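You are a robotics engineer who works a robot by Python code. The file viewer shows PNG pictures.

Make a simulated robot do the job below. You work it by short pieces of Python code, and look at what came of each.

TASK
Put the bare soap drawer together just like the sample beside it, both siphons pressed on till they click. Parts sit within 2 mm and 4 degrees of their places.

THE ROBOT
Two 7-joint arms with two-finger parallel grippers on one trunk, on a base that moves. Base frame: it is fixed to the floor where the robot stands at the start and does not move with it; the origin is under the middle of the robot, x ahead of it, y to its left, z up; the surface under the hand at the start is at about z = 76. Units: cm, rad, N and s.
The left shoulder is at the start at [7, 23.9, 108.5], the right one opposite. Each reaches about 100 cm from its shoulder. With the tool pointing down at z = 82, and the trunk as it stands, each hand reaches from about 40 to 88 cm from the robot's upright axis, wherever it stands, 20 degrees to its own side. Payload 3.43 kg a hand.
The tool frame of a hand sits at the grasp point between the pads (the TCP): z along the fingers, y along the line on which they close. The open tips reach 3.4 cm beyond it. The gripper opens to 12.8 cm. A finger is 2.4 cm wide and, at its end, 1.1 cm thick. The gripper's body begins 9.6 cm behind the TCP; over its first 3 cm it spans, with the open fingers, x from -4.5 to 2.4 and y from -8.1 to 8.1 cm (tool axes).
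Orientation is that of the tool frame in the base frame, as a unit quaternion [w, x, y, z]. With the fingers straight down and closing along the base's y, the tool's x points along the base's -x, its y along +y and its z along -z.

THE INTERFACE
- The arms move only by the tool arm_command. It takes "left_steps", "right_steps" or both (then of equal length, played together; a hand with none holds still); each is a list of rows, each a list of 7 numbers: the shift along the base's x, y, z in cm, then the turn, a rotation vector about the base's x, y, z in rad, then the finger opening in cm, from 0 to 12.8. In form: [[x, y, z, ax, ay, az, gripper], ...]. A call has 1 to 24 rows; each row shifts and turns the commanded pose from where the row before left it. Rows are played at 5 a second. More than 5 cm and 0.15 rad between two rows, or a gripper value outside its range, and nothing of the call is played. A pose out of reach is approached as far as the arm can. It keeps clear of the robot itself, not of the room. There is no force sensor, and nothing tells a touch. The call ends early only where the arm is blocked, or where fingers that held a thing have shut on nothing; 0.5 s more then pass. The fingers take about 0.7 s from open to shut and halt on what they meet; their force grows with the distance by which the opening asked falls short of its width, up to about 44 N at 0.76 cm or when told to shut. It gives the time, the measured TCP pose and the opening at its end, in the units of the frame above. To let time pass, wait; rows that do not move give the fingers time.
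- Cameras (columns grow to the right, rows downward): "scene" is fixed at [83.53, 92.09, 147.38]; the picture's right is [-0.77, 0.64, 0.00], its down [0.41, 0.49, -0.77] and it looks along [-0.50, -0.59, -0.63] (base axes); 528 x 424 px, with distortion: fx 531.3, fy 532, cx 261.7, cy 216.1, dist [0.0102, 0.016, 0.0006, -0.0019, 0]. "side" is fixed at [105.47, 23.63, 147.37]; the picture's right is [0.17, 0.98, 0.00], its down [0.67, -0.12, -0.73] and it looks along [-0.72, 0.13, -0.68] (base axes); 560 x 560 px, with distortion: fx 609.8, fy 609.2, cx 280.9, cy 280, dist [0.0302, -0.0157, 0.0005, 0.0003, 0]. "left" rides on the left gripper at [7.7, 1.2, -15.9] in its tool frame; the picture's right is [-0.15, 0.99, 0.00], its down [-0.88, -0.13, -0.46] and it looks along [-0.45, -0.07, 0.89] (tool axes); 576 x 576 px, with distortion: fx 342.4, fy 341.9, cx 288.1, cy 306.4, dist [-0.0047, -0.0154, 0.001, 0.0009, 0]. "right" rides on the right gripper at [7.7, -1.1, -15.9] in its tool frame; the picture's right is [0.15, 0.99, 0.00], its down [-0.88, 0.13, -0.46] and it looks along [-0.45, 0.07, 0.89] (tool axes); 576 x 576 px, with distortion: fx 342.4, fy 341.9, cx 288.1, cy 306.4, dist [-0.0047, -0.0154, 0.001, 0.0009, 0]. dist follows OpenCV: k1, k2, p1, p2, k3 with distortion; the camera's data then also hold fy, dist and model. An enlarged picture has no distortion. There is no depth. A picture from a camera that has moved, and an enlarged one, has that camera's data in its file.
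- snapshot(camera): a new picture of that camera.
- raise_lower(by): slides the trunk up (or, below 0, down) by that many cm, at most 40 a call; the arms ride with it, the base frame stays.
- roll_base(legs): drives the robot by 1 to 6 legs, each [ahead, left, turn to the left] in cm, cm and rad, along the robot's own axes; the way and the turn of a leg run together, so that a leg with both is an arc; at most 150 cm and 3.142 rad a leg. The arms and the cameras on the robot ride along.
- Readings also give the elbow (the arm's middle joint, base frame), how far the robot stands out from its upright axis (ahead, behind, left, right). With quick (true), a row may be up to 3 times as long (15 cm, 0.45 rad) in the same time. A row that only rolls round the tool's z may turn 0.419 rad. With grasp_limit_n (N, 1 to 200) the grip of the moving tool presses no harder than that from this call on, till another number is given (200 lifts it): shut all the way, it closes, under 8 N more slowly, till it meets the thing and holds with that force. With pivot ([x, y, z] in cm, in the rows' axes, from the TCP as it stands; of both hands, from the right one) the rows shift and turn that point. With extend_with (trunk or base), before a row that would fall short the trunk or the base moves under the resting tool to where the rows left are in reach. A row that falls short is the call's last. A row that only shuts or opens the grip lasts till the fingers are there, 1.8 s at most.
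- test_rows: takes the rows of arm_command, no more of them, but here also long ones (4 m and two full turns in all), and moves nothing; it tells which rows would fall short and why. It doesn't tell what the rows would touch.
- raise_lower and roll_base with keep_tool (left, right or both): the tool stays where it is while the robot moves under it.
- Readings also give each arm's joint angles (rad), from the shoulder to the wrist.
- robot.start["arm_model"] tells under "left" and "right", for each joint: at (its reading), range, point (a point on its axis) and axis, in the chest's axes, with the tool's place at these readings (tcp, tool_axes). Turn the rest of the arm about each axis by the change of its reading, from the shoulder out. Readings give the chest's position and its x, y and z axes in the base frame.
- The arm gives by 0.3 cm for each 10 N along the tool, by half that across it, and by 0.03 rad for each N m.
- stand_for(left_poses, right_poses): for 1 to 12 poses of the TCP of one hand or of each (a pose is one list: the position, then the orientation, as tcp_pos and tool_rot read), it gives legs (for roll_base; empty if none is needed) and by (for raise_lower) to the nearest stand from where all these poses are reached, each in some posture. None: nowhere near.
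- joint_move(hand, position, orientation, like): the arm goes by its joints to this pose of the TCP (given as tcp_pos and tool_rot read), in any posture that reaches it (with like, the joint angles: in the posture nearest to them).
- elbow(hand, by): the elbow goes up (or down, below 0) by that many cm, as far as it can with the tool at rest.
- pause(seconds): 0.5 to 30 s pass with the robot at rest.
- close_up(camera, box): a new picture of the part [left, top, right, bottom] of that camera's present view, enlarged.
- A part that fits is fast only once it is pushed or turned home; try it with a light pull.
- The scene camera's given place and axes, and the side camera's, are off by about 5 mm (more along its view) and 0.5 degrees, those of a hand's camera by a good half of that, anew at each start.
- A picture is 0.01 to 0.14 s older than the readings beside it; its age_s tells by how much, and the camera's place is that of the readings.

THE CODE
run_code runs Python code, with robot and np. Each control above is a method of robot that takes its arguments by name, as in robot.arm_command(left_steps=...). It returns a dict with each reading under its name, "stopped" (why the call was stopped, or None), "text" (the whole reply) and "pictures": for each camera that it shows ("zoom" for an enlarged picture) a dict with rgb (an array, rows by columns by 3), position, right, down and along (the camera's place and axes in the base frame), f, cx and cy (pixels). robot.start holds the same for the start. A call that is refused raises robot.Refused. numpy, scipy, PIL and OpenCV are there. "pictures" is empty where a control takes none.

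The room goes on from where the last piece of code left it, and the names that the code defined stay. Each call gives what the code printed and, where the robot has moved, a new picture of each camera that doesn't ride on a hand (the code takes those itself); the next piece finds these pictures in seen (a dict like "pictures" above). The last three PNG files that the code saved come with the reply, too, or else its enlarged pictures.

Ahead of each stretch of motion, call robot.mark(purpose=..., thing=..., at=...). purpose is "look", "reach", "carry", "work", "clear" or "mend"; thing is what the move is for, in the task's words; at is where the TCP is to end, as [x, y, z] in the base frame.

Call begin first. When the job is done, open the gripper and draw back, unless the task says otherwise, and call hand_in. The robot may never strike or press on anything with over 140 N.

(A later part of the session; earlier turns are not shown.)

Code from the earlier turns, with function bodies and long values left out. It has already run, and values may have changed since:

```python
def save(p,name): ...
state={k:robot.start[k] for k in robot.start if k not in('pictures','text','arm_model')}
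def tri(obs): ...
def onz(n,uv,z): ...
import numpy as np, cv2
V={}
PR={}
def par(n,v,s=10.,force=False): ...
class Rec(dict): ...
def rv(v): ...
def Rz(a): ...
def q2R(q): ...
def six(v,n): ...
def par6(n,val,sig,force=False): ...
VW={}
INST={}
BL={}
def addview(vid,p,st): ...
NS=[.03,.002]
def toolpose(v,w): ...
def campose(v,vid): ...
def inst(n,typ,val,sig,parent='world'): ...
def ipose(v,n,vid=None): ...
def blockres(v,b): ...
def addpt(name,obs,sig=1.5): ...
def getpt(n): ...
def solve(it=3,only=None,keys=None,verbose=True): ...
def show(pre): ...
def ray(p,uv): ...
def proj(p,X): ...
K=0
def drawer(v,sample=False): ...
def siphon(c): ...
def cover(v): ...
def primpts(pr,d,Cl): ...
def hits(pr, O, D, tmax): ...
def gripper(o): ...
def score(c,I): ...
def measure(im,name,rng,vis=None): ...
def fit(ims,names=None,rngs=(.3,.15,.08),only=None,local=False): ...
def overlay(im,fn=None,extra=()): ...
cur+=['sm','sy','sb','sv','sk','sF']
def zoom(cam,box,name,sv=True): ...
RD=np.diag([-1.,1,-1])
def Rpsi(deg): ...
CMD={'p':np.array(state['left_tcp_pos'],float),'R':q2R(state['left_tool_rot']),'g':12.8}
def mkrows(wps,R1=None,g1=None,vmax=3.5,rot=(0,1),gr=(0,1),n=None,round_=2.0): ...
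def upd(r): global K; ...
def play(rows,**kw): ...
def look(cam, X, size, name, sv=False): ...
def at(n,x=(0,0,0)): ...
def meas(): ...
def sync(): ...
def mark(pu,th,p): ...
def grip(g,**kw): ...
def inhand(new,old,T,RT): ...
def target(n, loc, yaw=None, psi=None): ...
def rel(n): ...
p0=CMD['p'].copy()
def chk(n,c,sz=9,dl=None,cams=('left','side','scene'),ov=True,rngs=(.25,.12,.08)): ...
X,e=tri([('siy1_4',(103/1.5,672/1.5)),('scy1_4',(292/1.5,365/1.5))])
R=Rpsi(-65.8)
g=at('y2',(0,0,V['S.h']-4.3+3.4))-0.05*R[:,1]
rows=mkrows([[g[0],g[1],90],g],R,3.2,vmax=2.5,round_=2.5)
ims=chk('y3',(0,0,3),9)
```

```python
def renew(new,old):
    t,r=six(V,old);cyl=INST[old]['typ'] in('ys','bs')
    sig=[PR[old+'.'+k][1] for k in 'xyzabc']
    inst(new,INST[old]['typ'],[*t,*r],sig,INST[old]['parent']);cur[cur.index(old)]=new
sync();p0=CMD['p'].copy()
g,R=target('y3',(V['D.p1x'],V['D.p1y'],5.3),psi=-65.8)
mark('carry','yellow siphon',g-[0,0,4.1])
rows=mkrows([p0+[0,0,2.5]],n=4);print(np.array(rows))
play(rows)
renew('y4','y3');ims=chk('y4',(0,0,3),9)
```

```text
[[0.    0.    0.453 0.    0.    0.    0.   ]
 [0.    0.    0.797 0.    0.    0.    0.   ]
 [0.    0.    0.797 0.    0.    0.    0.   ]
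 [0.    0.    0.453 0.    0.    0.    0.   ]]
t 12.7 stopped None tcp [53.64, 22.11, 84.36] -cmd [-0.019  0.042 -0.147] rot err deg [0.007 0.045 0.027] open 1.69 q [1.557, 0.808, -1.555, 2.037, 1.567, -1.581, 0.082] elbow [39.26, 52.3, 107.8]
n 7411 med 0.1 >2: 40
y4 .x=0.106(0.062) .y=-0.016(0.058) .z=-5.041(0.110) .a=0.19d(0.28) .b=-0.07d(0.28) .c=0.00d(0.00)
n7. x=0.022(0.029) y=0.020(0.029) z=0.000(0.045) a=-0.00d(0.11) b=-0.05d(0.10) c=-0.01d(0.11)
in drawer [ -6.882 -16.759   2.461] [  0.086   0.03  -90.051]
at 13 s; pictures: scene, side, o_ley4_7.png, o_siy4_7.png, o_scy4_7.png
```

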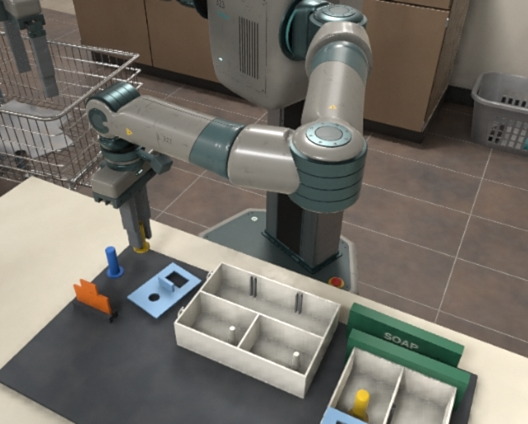

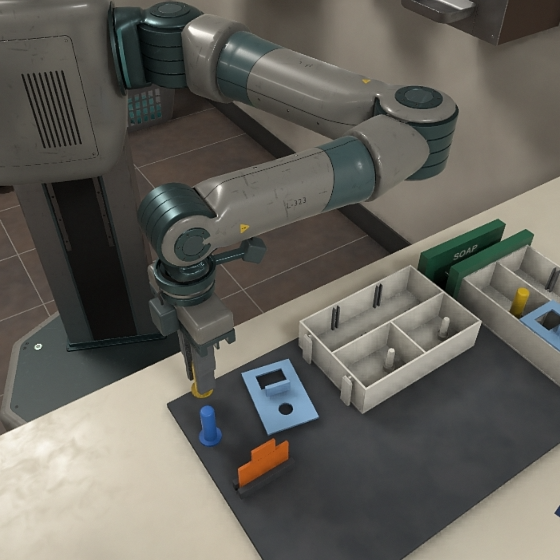

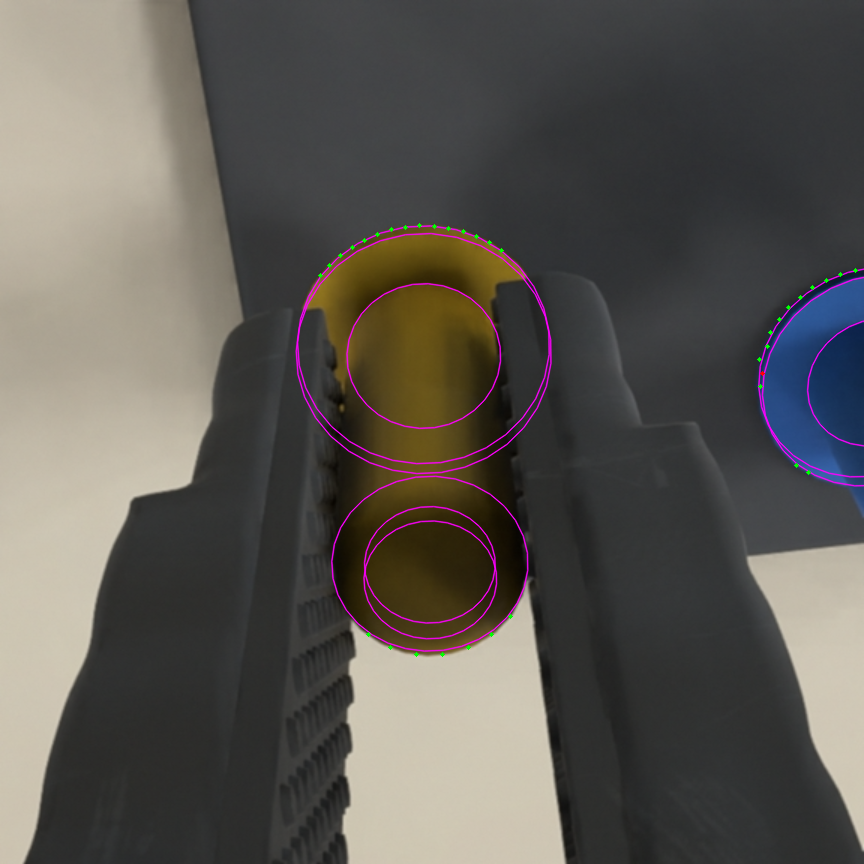

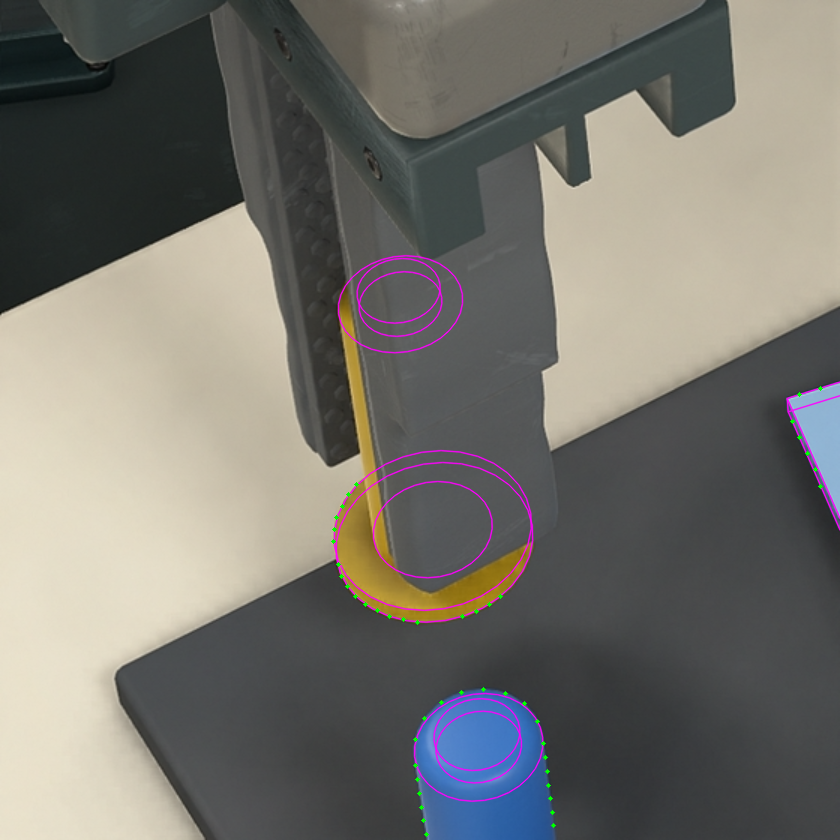

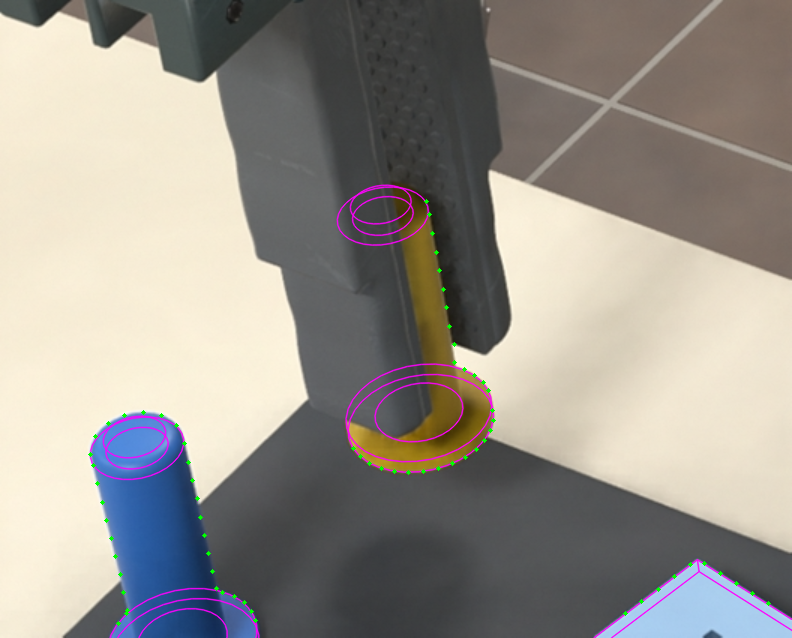

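```python
sync();p0=CMD['p'].copy()
g,R=target('y4',(V['D.p1x'],V['D.p1y'],5.2),psi=-65.8)
r=play(mkrows([[p0[0],p0[1]+1,90],[g[0],g[1],90],g],R,round_=4,vmax=3))
if not r['stopped']:
    renew('y5','y4');ims=chk('y5',(0,0,2),10,(3,14,5));show('dr');print(V['D.p1x'],V['D.p1y'])
```

```text
t 16.2 stopped None tcp [53.02, 49.37, 87.13] -cmd [-0.045  0.204  0.031] rot err deg [ 0.072 -0.107  0.137] open 1.69 q [1.583, 1.279, -1.517, 1.834, 1.587, -1.632, -0.595] elbow [22.53, 64.16, 108.94]
n 7998 med 0.101 >2: 42
y5 .x=0.139(0.053) .y=0.057(0.054) .z=-5.020(0.094) .a=0.08d(0.27) .b=-0.05d(0.23) .c=0.00d(0.00)
n8. x=-0.004(0.037) y=0.026(0.032) z=0.000(0.029) a=0.01d(0.10) b=-0.01d(0.10) c=0.05d(0.07)
in drawer [3.821 8.352 5.252] [ -0.035  -0.051 -89.815]
dr .x=53.057(0.055) .y=40.114(0.055) .z=0.000(0.000) .a=0.00d(0.00) .b=0.00d(0.00) .c=24.20d(0.08)
3.669050952042377 8.142303337915198
at 16 s; pictures: scene, side, o_ley5_8.png, o_siy5_8.png, o_scy5_8.png
```

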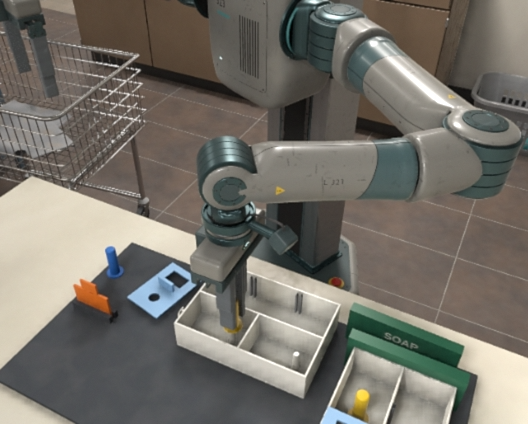

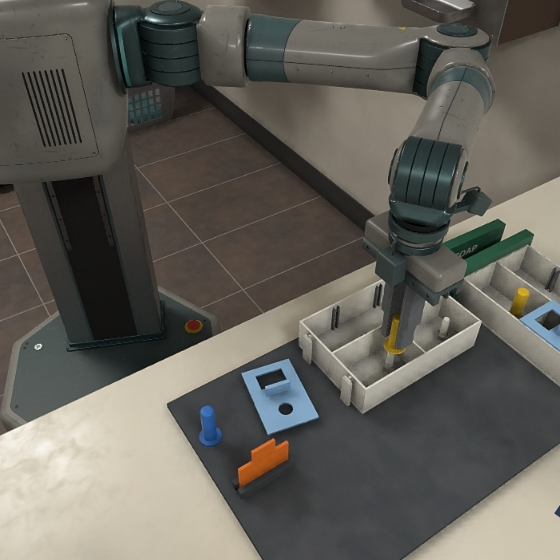

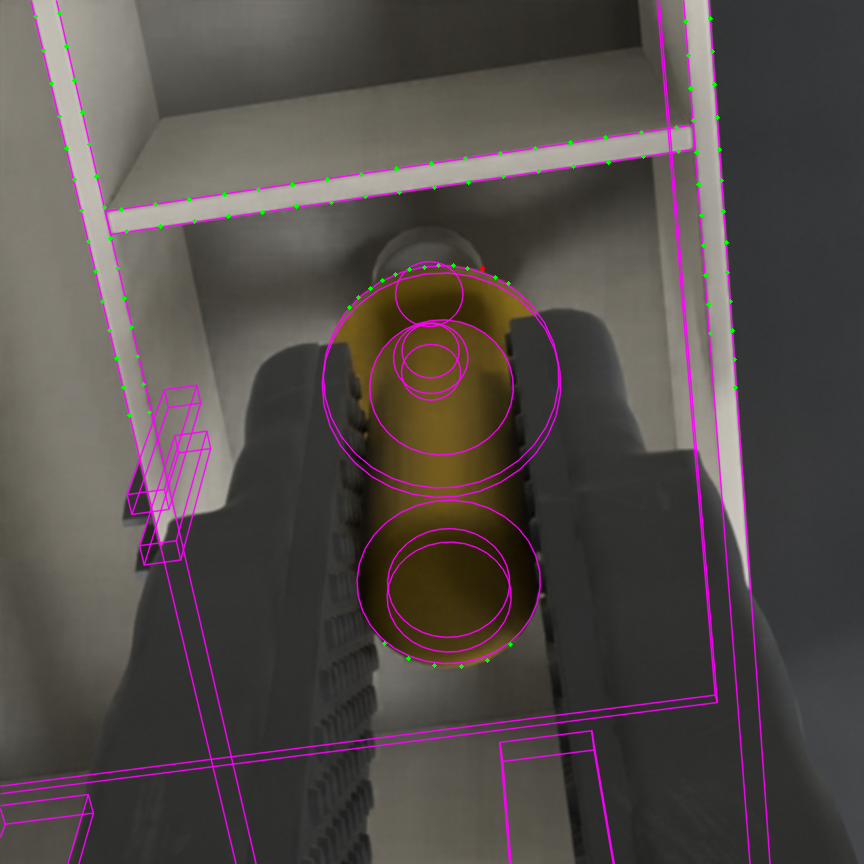

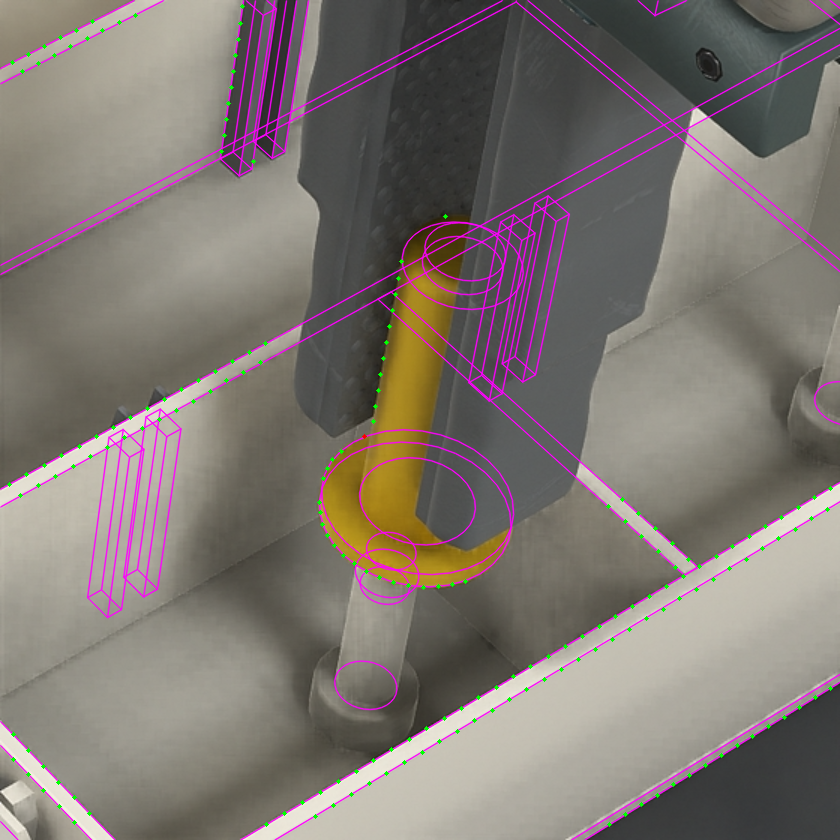

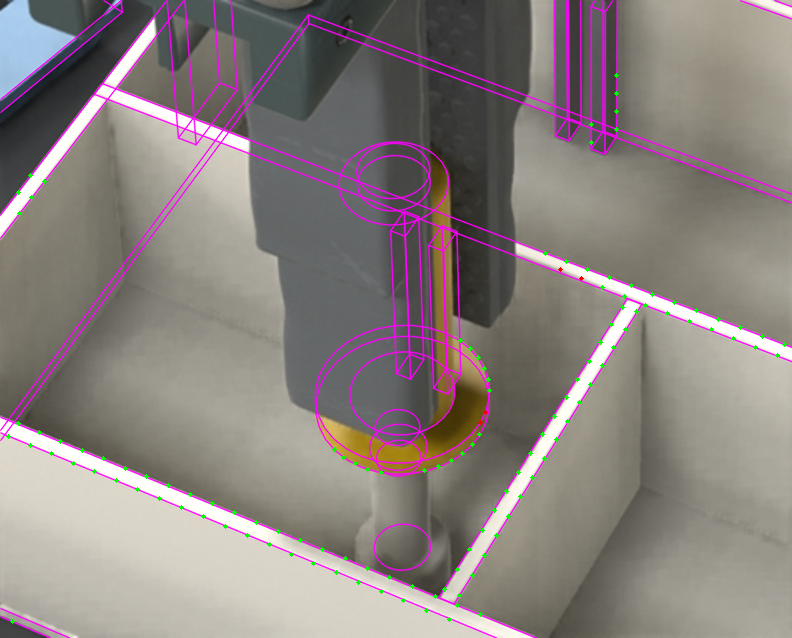

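```python
sync()
g,R=target('y5',(V['D.p1x'],V['D.p1y'],4.55),psi=-65.7)
r=play(mkrows([g],R,n=2))
ims=chk('y5',(0,0,2),10,(3,14,5),ov=False)
```

```text
t 17.4 stopped None tcp [52.9, 48.88, 86.48] -cmd [-0.064 -0.267  0.052] rot err deg [ 0.047 -0.     0.037] open 1.69 q [1.569, 1.278, -1.52, 1.843, 1.58, -1.618, -0.583] elbow [22.46, 63.98, 108.78]
n 8559 med 0.103 >2: 57
y5 .x=0.124(0.051) .y=0.065(0.052) .z=-5.039(0.093) .a=0.02d(0.26) .b=0.14d(0.22) .c=0.00d(0.00)
n9. x=0.030(0.030) y=-0.044(0.027) z=-0.038(0.026) a=-0.00d(0.10) b=-0.02d(0.10) c=0.03d(0.06)
in drawer [3.517 7.869 4.542] [  0.022  -0.228 -89.864]
at 17 s; pictures: scene, side, 115_zoom.png, 117_zoom.png, 118_zoom.png
```

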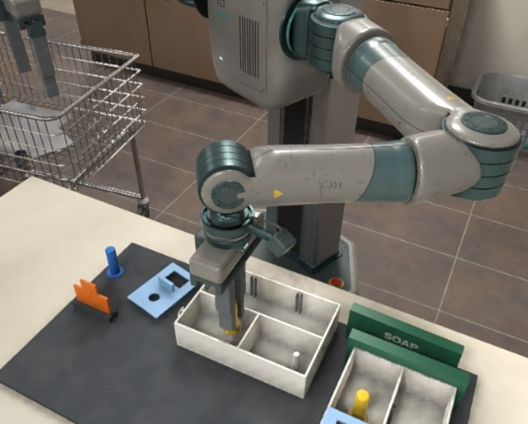

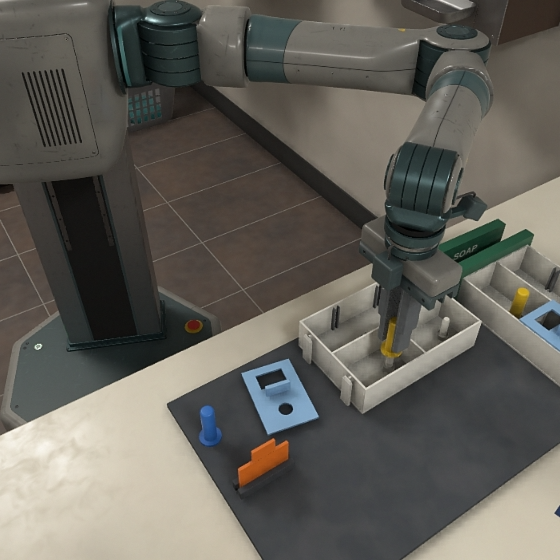

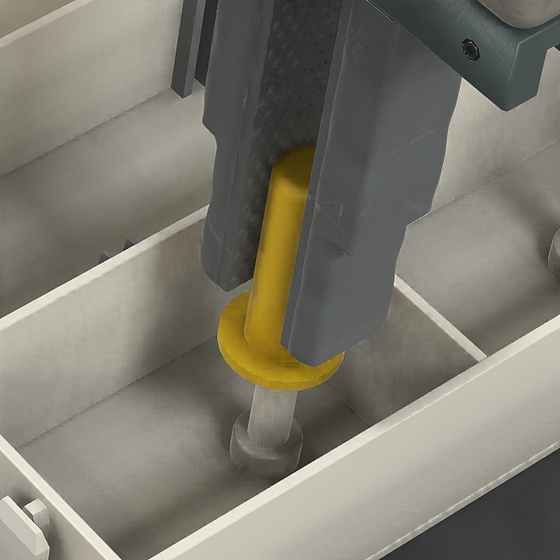

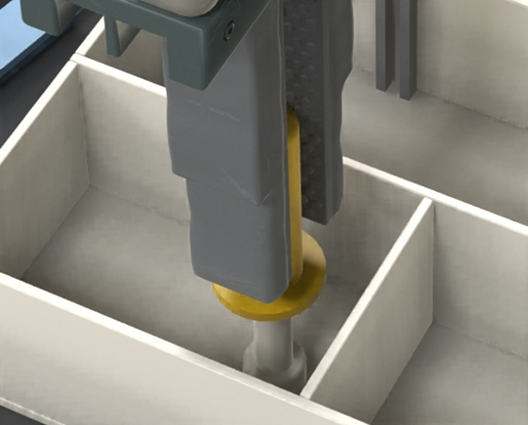

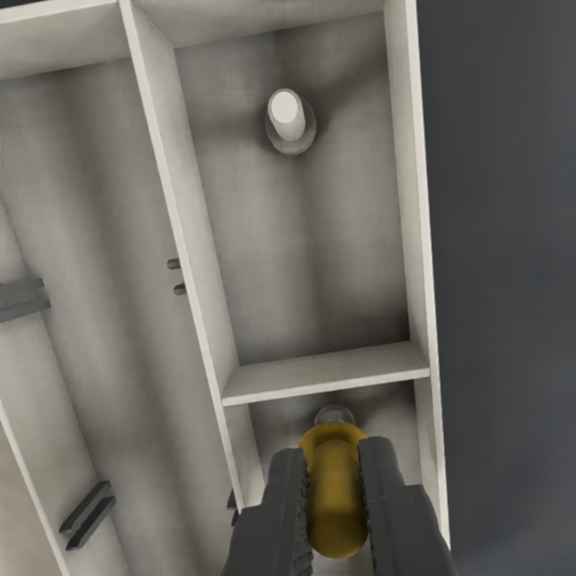

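```python
sync();CMD['p']=CMD['p']-np.array([-.05,-.06,-.04])
g,R=target('y5',(V['D.p1x'],V['D.p1y'],4.5),psi=-65.7)
print(g-CMD['p'])
r=play(mkrows([g],None,n=2))
ims=chk('y5',(0,0,2),10,(3,14,5),ov=False);print(state['chest position'],state['chest axes'])
```

```text
[-0.035  0.271 -0.083]
t 18.2 stopped None tcp [52.97, 49.17, 86.5] -cmd [0.025 0.003 0.101] rot err deg [ 0.004  0.021 -0.026] open 1.69 q [1.569, 1.283, -1.518, 1.841, 1.58, -1.618, -0.59] elbow [22.37, 64.17, 108.8]
n 9154 med 0.106 >2: 61
y5 .x=0.134(0.050) .y=0.083(0.051) .z=-5.040(0.092) .a=0.11d(0.23) .b=0.04d(0.19) .c=0.00d(0.00)
n10. x=-0.105(0.027) y=0.036(0.024) z=-0.095(0.024) a=-0.02d(0.10) b=0.07d(0.10) c=0.06d(0.06)
in drawer [3.606 8.267 4.493] [  0.026  -0.14  -89.757]
[0.39, 0.09, 108.56] [[1.0, 0.0, -0.0037], [0.0, 1.0, -0.0013], [0.0037, 0.0013, 1.0]]
at 18 s; pictures: scene, side, 124_zoom.png, 126_zoom.png, 127_zoom.png
```

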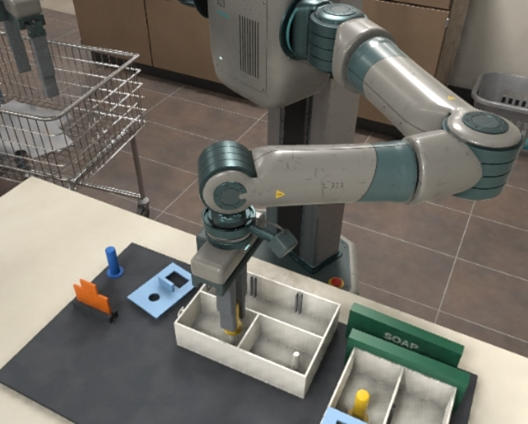

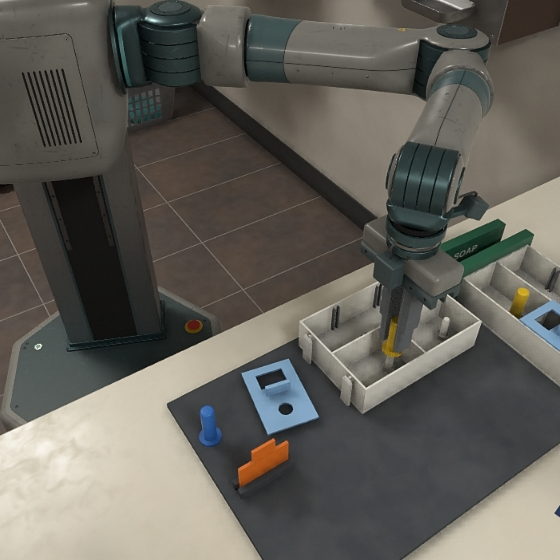

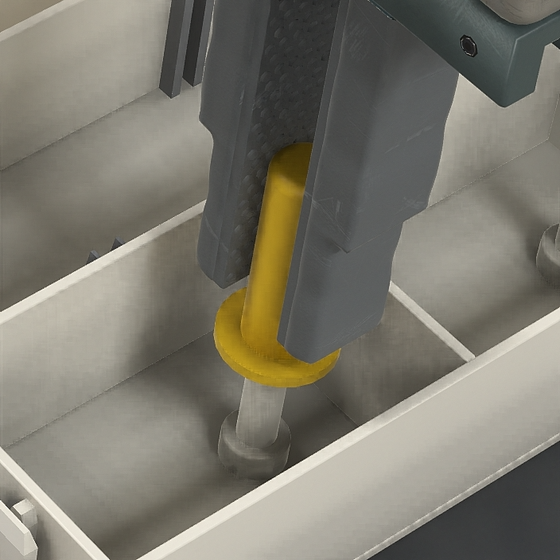

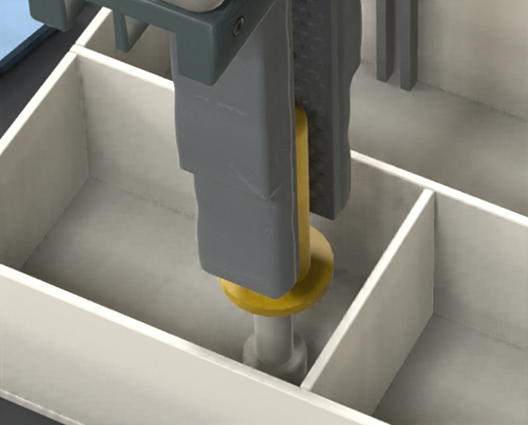

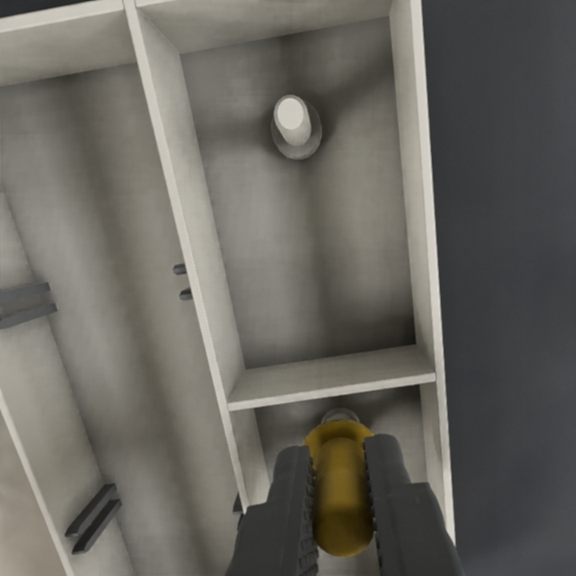

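```python
def dmove(d,n=None,**kw):
    Q=ipose(V,'dr')[1];return play(mkrows([CMD['p']+Q@np.array(d,float)],None,n=n),**kw)
Q=ipose(V,'dr')[1]
r=play(mkrows([CMD['p']+Q@[.03,-.06,-.15],CMD['p']+Q@[.03,-.06,-2.3]],None,n=6,round_=.05))
renew('y6','y5');ims=chk('y6',(0,0,3),10,(3,14,5),rngs=(.3,.15,.08))
```

```text
t 19.7 stopped None tcp [53.02, 49.22, 84.12] -cmd [0.023 0.095 0.021] rot err deg [ 0.038 -0.138 -0.027] open 1.69 q [1.527, 1.283, -1.529, 1.843, 1.555, -1.571, -0.59] elbow [22.48, 64.26, 107.85]
n 9717 med 0.106 >2: 61
y6 .x=0.153(0.050) .y=-0.055(0.051) .z=-5.023(0.086) .a=0.17d(0.31) .b=-0.31d(0.26) .c=0.00d(0.00)
n11. x=0.020(0.024) y=0.016(0.022) z=0.032(0.024) a=0.02d(0.10) b=0.01d(0.10) c=-0.01d(0.06)
in drawer [3.661 8.196 2.262] [ -0.267   0.233 -89.831]
at 20 s; pictures: scene, side, o_ley6_11.png, o_siy6_11.png, o_scy6_11.png
```

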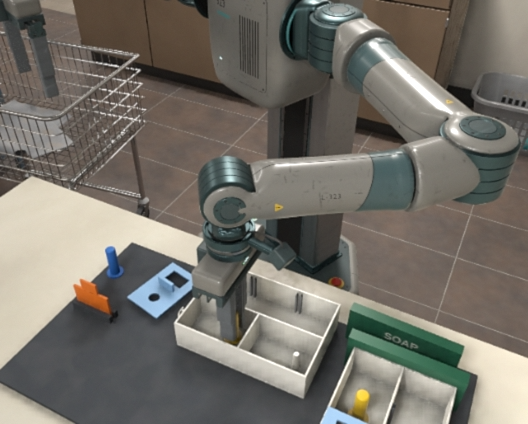

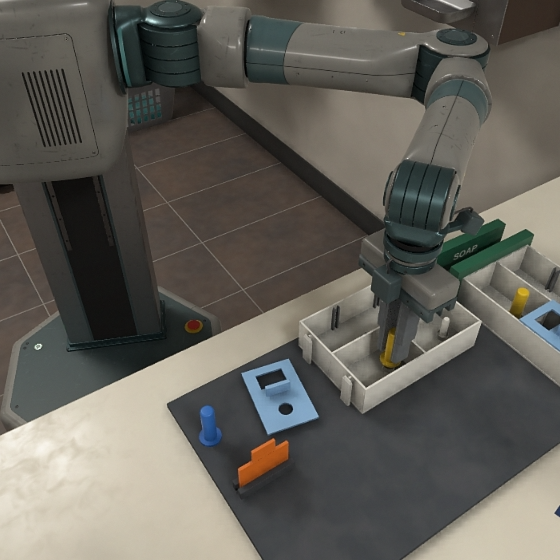

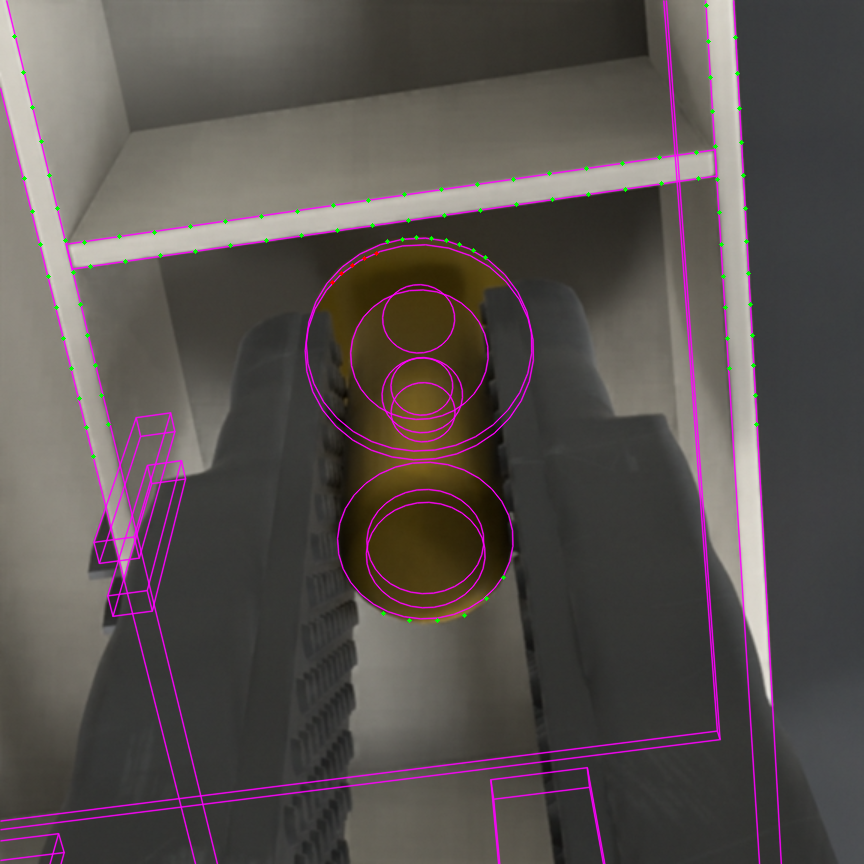

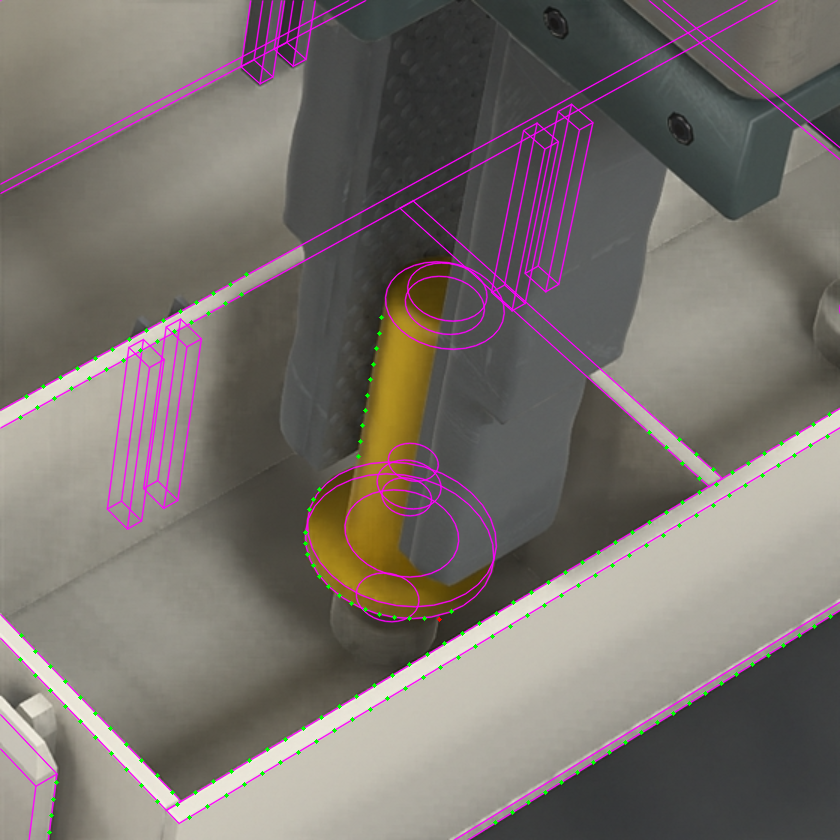

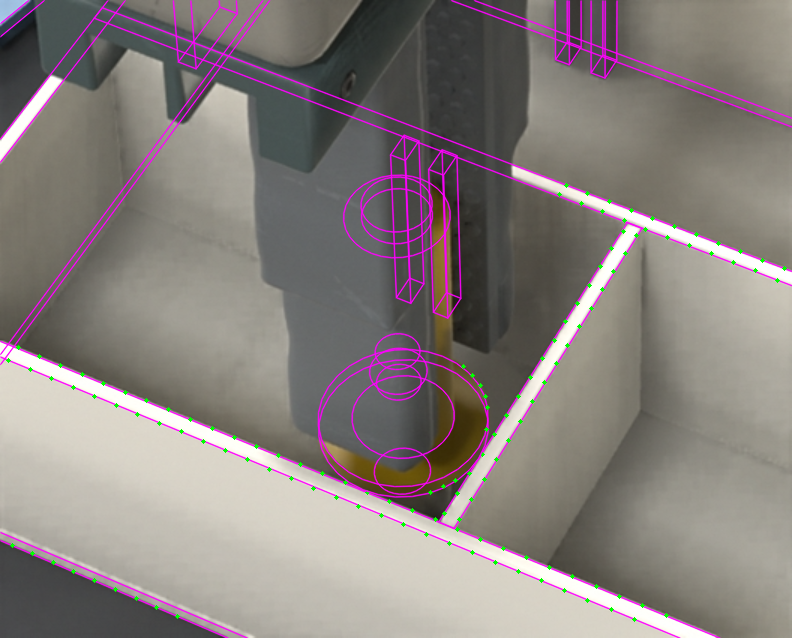

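```python
g,_=target('y6',(V['D.p1x'],V['D.p1y'],1.2),psi=-65.7)
mark('work','yellow siphon',g)
r=dmove([-.02,-.03,-1.06-.65],n=6,grasp_limit_n=30)
renew('y7','y6');ims=chk('y7',(0,0,3),10,(3,14,5),rngs=(.4,.15,.08));show('sy')
```

```text
t 21.1 stopped None tcp [53.03, 49.1, 83.11] -cmd [0.039 0.011 0.721] rot err deg [ 0.038 -0.138 -0.027] open 1.68 q [1.504, 1.279, -1.534, 1.838, 1.541, -1.548, -0.59] elbow [22.07, 64.21, 107.6]
n 10277 med 0.112 >2: 63
y7 .x=0.168(0.051) .y=0.011(0.051) .z=-5.079(0.081) .a=0.23d(0.33) .b=-0.83d(0.32) .c=0.00d(0.00)
n12. x=-0.008(0.022) y=0.037(0.020) z=0.058(0.023) a=0.03d(0.10) b=0.02d(0.10) c=0.02d(0.06)
in drawer [3.677 8.102 1.214] [ -0.323   0.737 -89.8  ]
sy .x=3.670(0.006) .y=8.137(0.008) .z=1.196(0.017) .a=0.00d(0.00) .b=0.00d(0.00) .c=0.00d(0.00)
at 21 s; pictures: scene, side, o_ley7_12.png, o_siy7_12.png, o_scy7_12.png
```

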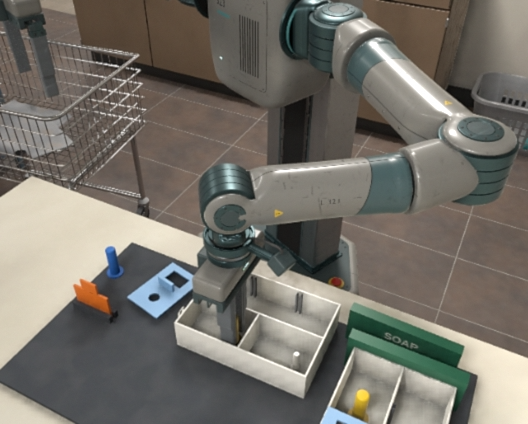

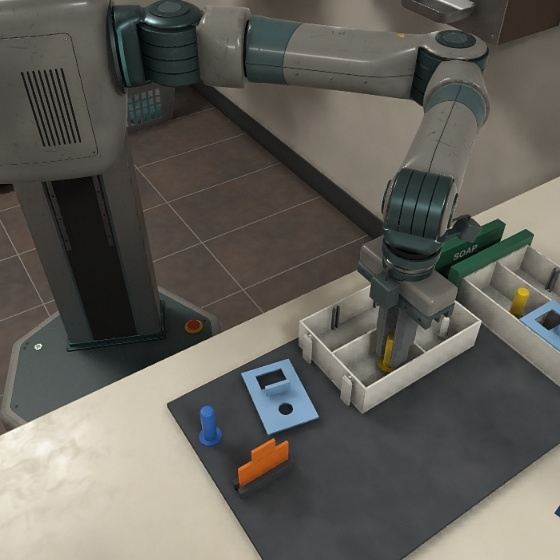

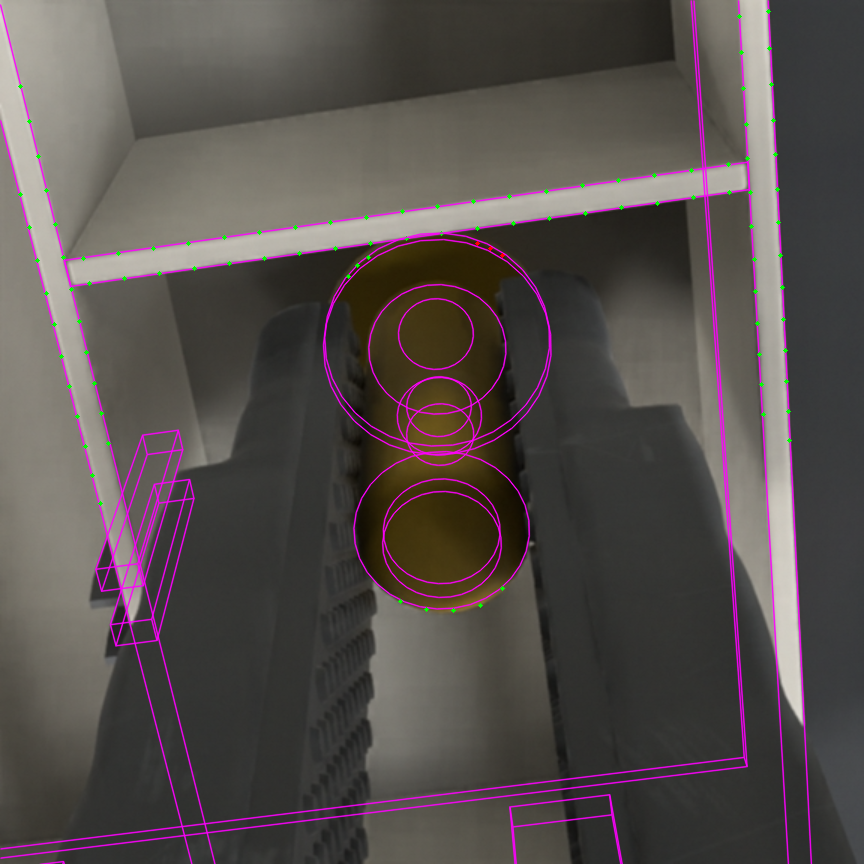

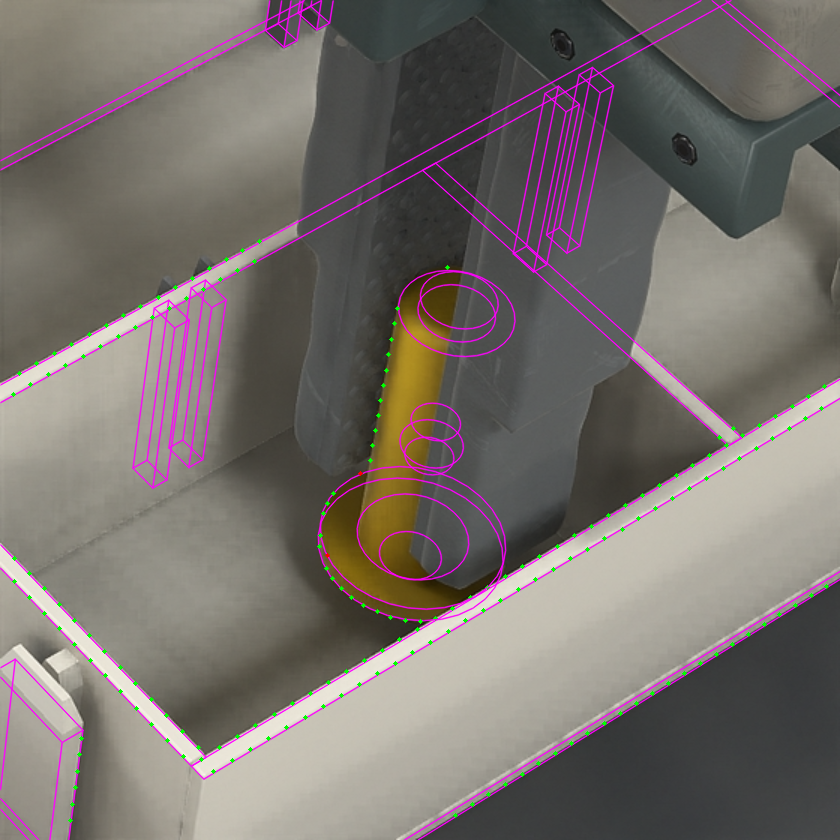

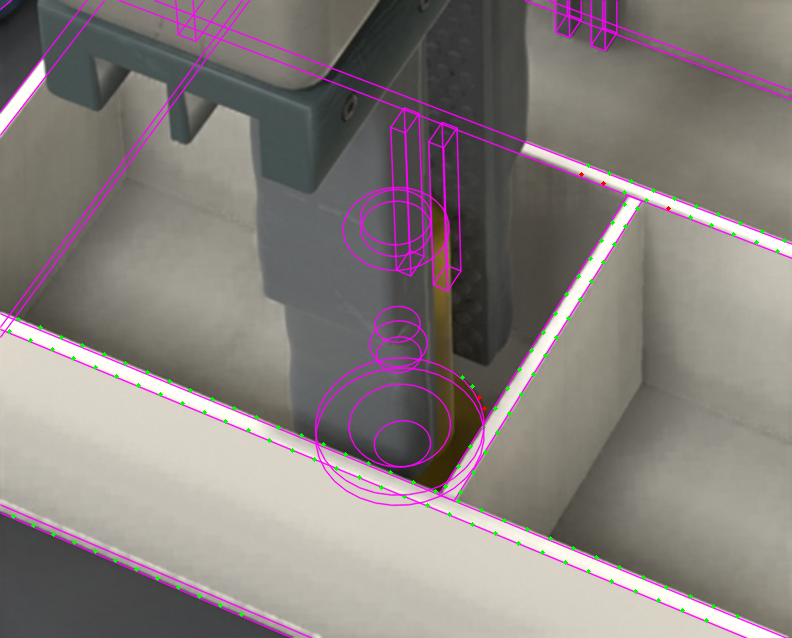

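```python
r=dmove([0,0,.72],n=2)
r=dmove([0,0,.45],n=3,grasp_limit_n=3)
def pullcheck(tag,typ,held,px,py,dl):
    t,r_=six(V,'dr');inst('dr'+tag,'drawer',[*t,*r_],[.5,.5,.5,.03,.03,.03],'mat');cur[cur.index('dr')]='dr'+tag
    inst('s'+tag,typ,[px,py,1.3,0,0,0],[.05,.05,.5,.01,.01,0],'dr'+tag);cur[cur.index(held)]='s'+tag
    X=at('s'+tag,(0,0,3));ims=[look(cm,X,10,cm[:2]+'p') for cm in('left','side','scene')]
    ims+=[look('left',at('dr',dl),18,'ld'),look('side',at('dr',(0,10,3)),28,'sd'),look('scene',at('dr',(0,10,3)),30,'cd'),look('scene',at('dr',(5,19,3)),16,'cd2'),look('side',at('dr',(0,0,3)),16,'sd2')]
    fit(ims,rngs=(.35,.15,.08));show('dr.');show('dr'+tag);show('s'+tag);print('tcp',meas()[0])
    cur[cur.index('dr'+tag)]='dr'
    for i in ims[:3]: overlay(i)
pullcheck('P1','ys','y7',V['D.p1x'],V['D.p1y'],(3,14,5))
```

```text
t 21.7 stopped None tcp [53.05, 49.11, 83.11] -cmd [0.059 0.021 0.001] rot err deg [ 0.004  0.021 -0.026] open 1.68 q [1.504, 1.279, -1.531, 1.84, 1.543, -1.553, -0.588] elbow [22.47, 64.14, 107.72]
t 22.8 stopped None tcp [53.01, 49.04, 83.54] -cmd [ 0.019 -0.049 -0.019] rot err deg [-0.121 -0.172 -0.123] open 1.77 q [1.51, 1.281, -1.525, 1.843, 1.548, -1.559, -0.588] elbow [22.51, 63.9, 107.84]
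n 11754 med 0.108 >2: 81
dr. x=53.072(0.047) y=40.101(0.047) z=0.000(0.000) a=0.00d(0.00) b=0.00d(0.00) c=24.14d(0.06)
drP1 .x=53.102(0.048) .y=40.071(0.048) .z=0.488(0.013) .a=-0.33d(0.06) .b=-0.40d(0.05) .c=24.11d(0.07)
sP1 .x=3.686(0.015) .y=8.117(0.017) .z=1.189(0.023) .a=-0.27d(0.27) .b=-0.05d(0.22) .c=0.00d(0.00)
tcp [52.976 49.013 83.553]
at 23 s; pictures: scene, side, o_lep14.png, o_sip14.png, o_scp14.png
```

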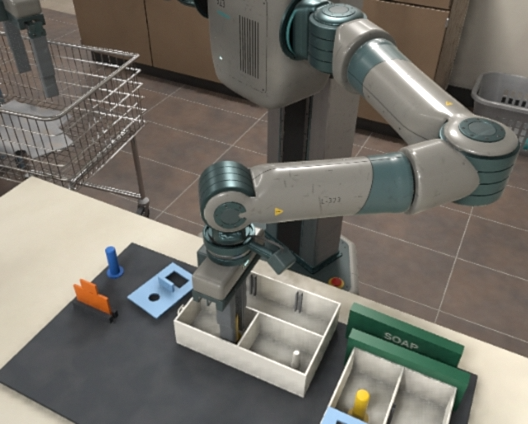

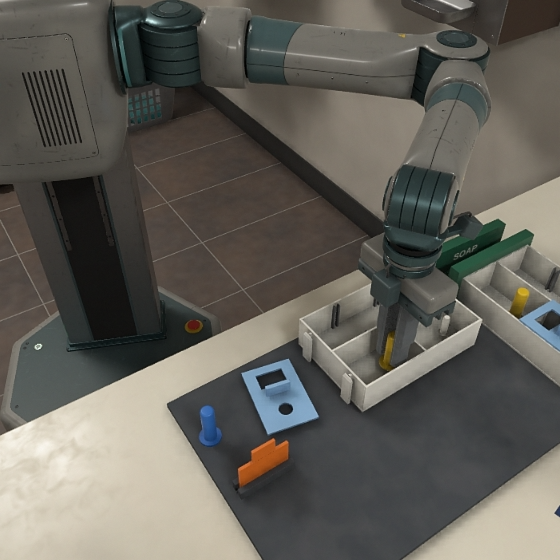

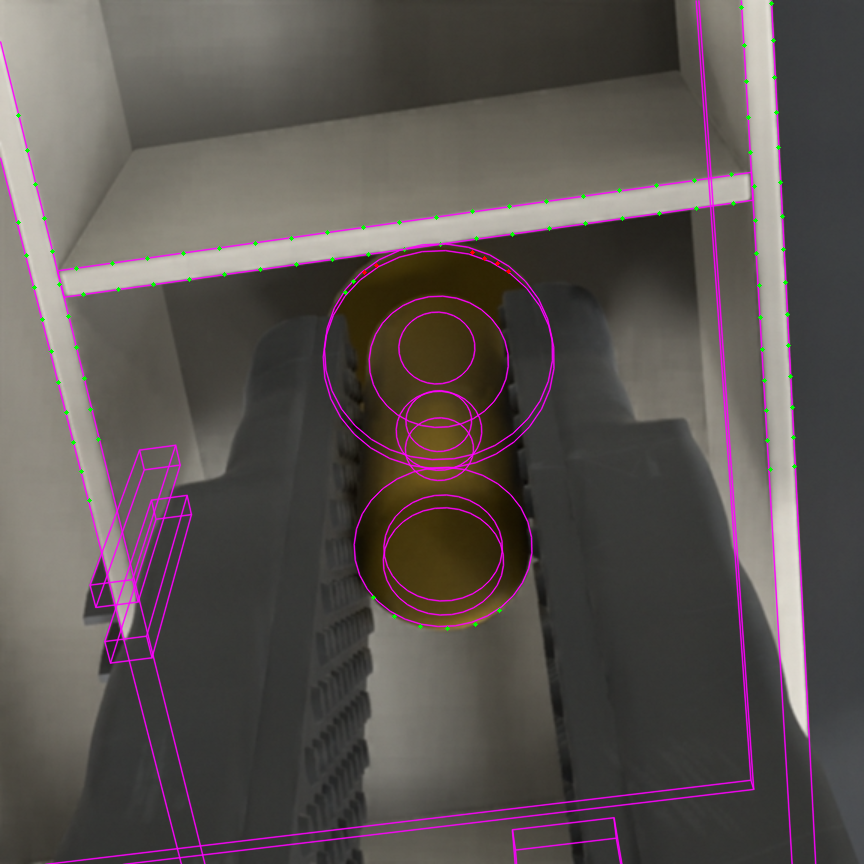

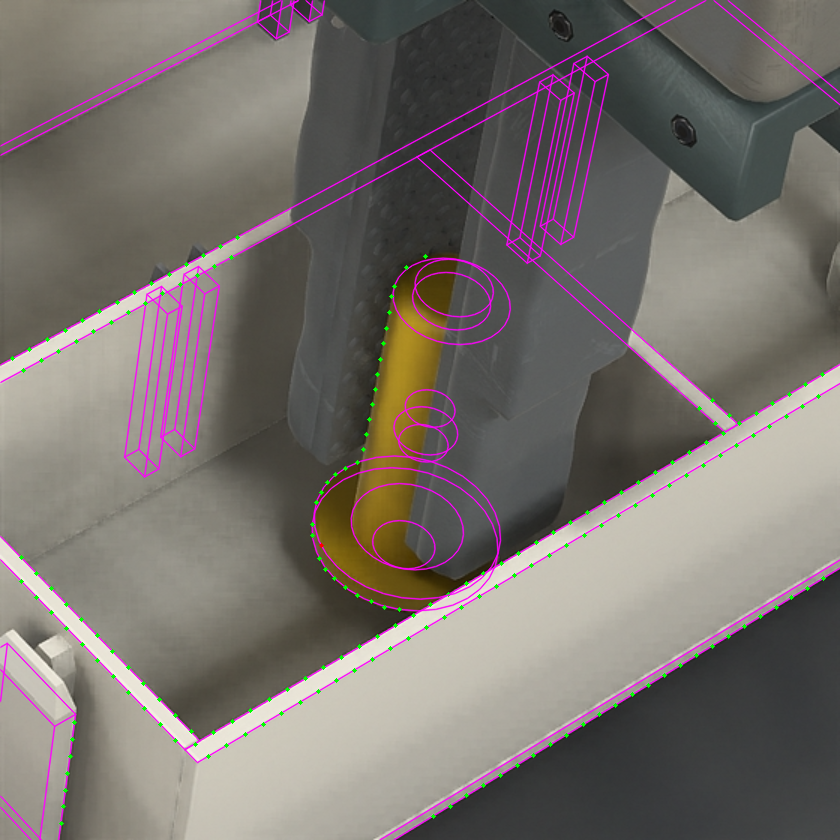

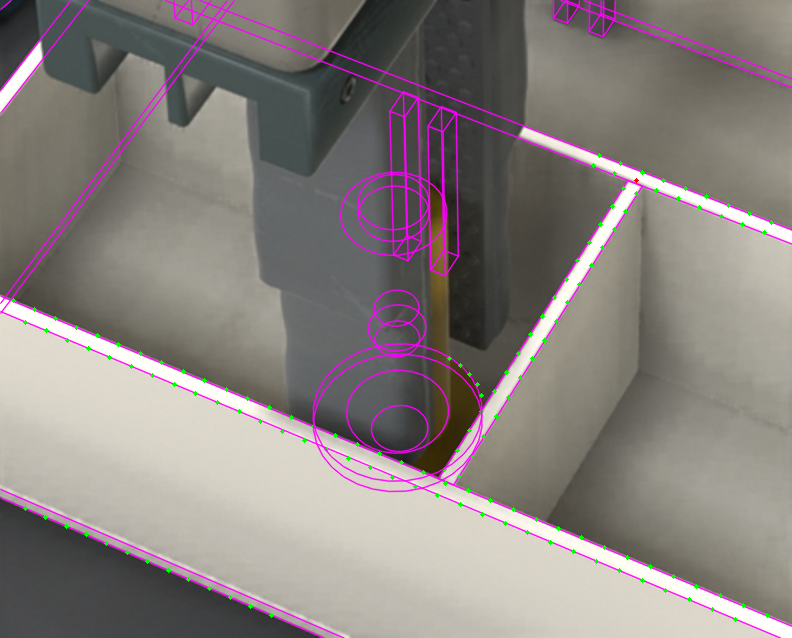

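```python
def archive(n):
    new='%s_%d'%(n,K);INST[new]=dict(INST[n])
    for k in 'xyzabc': V[new+'.'+k]=V[n+'.'+k];PR[new+'.'+k]=PR[n+'.'+k];PR[n+'.'+k]=(V[n+'.'+k],PR[n+'.'+k][1])
    kids=[c for c in list(INST) if INST[c]['parent']==n]
    for key in list(BL):
        if key[1]==n: b=BL.pop(key);b['inst']=new;BL[(key[0],new)]=b
    for w_ in VW.values(): w_['insts']=[new if i==n else i for i in w_.get('insts',[])]
    for c in kids: INST[archive(c)]['parent']=new
    return new
r=dmove([0,0,-.48],n=2)
mark('clear','yellow siphon',CMD['p']+[0,0,7])
grip(3.0)
p0=CMD['p'].copy()
R=Rpsi(-65.8);g=at('b0',(0,0,V['S.h']-4.3+3.4))-0.04*R[:,1]
mark('reach','blue siphon',g)
r=play(mkrows([[p0[0],p0[1],92],[g[0],g[1],91.5],[g[0],g[1],87.2]],R,3.2,round_=3.5,vmax=3.5,gr=(.2,.21)))
archive('dr')
inst('ay','ys',[V['D.p1x'],V['D.p1y'],1.2,0,0,0],[.05,.05,.5,.01,.01,0],'dr');cur[cur.index('sP1')]='ay'
def drims(): return [look('side',at('dr',(0,10,3)),28,'sd'),look('scene',at('dr',(0,10,3)),30,'cd'),look('scene',at('dr',(3,13,4)),18,'cd2'),look('side',at('dr',(3,13,4)),16,'sd2')]
ims=drims()+[look('left',at('b0',(0,0,3)),9,'lb'),look('left',at('k0',(0,0,1)),14,'lk'),look('left',at('v0',(0,0,4)),10,'lv')]
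fit(ims,rngs=(.25,.12,.08));show('dr.');show('ay');show('b0');print(meas()[0],g)
overlay(ims[3]);overlay(ims[4])
```

```text
t 23.5 stopped None tcp [52.87, 49.14, 83.04] -cmd [-0.121  0.051 -0.039] rot err deg [ 0.1   -0.041 -0.281] open 1.77 q [1.503, 1.281, -1.527, 1.841, 1.541, -1.555, -0.588] elbow [22.56, 64.14, 107.61]
t 24.1 stopped None tcp [52.9, 49.15, 83.0] -cmd [-0.091  0.061 -0.079] rot err deg [ 0.004  0.021 -0.281] open 2.95 q [1.501, 1.279, -1.527, 1.838, 1.543, -1.555, -0.59] elbow [22.4, 64.14, 107.54]
t 28.2 stopped None tcp [59.78, 22.24, 87.09] -cmd [ 0.06  -0.133 -0.11 ] rot err deg [ 0.062  0.096 -0.118] open 3.21 q [1.606, 0.74, -1.541, 1.824, 1.606, -1.614, -0.065] elbow [40.78, 50.43, 109.31]
n 13389 med 0.105 >2: 103
dr. x=52.981(0.047) y=40.121(0.048) z=0.000(0.000) a=0.00d(0.00) b=0.00d(0.00) c=23.97d(0.06)
ay .x=3.689(0.017) .y=8.140(0.018) .z=1.184(0.024) .a=-0.04d(0.23) .b=-0.13d(0.24) .c=0.00d(0.00)
b0 .x=59.772(0.048) .y=22.393(0.048) .z=0.000(0.000) .a=0.00d(0.00) .b=0.00d(0.00) .c=0.00d(0.00)
[59.683 22.225 87.084] [59.72  22.373 81.942]
at 28 s; pictures: scene, side, o_sd217.png, o_lb17.png
```

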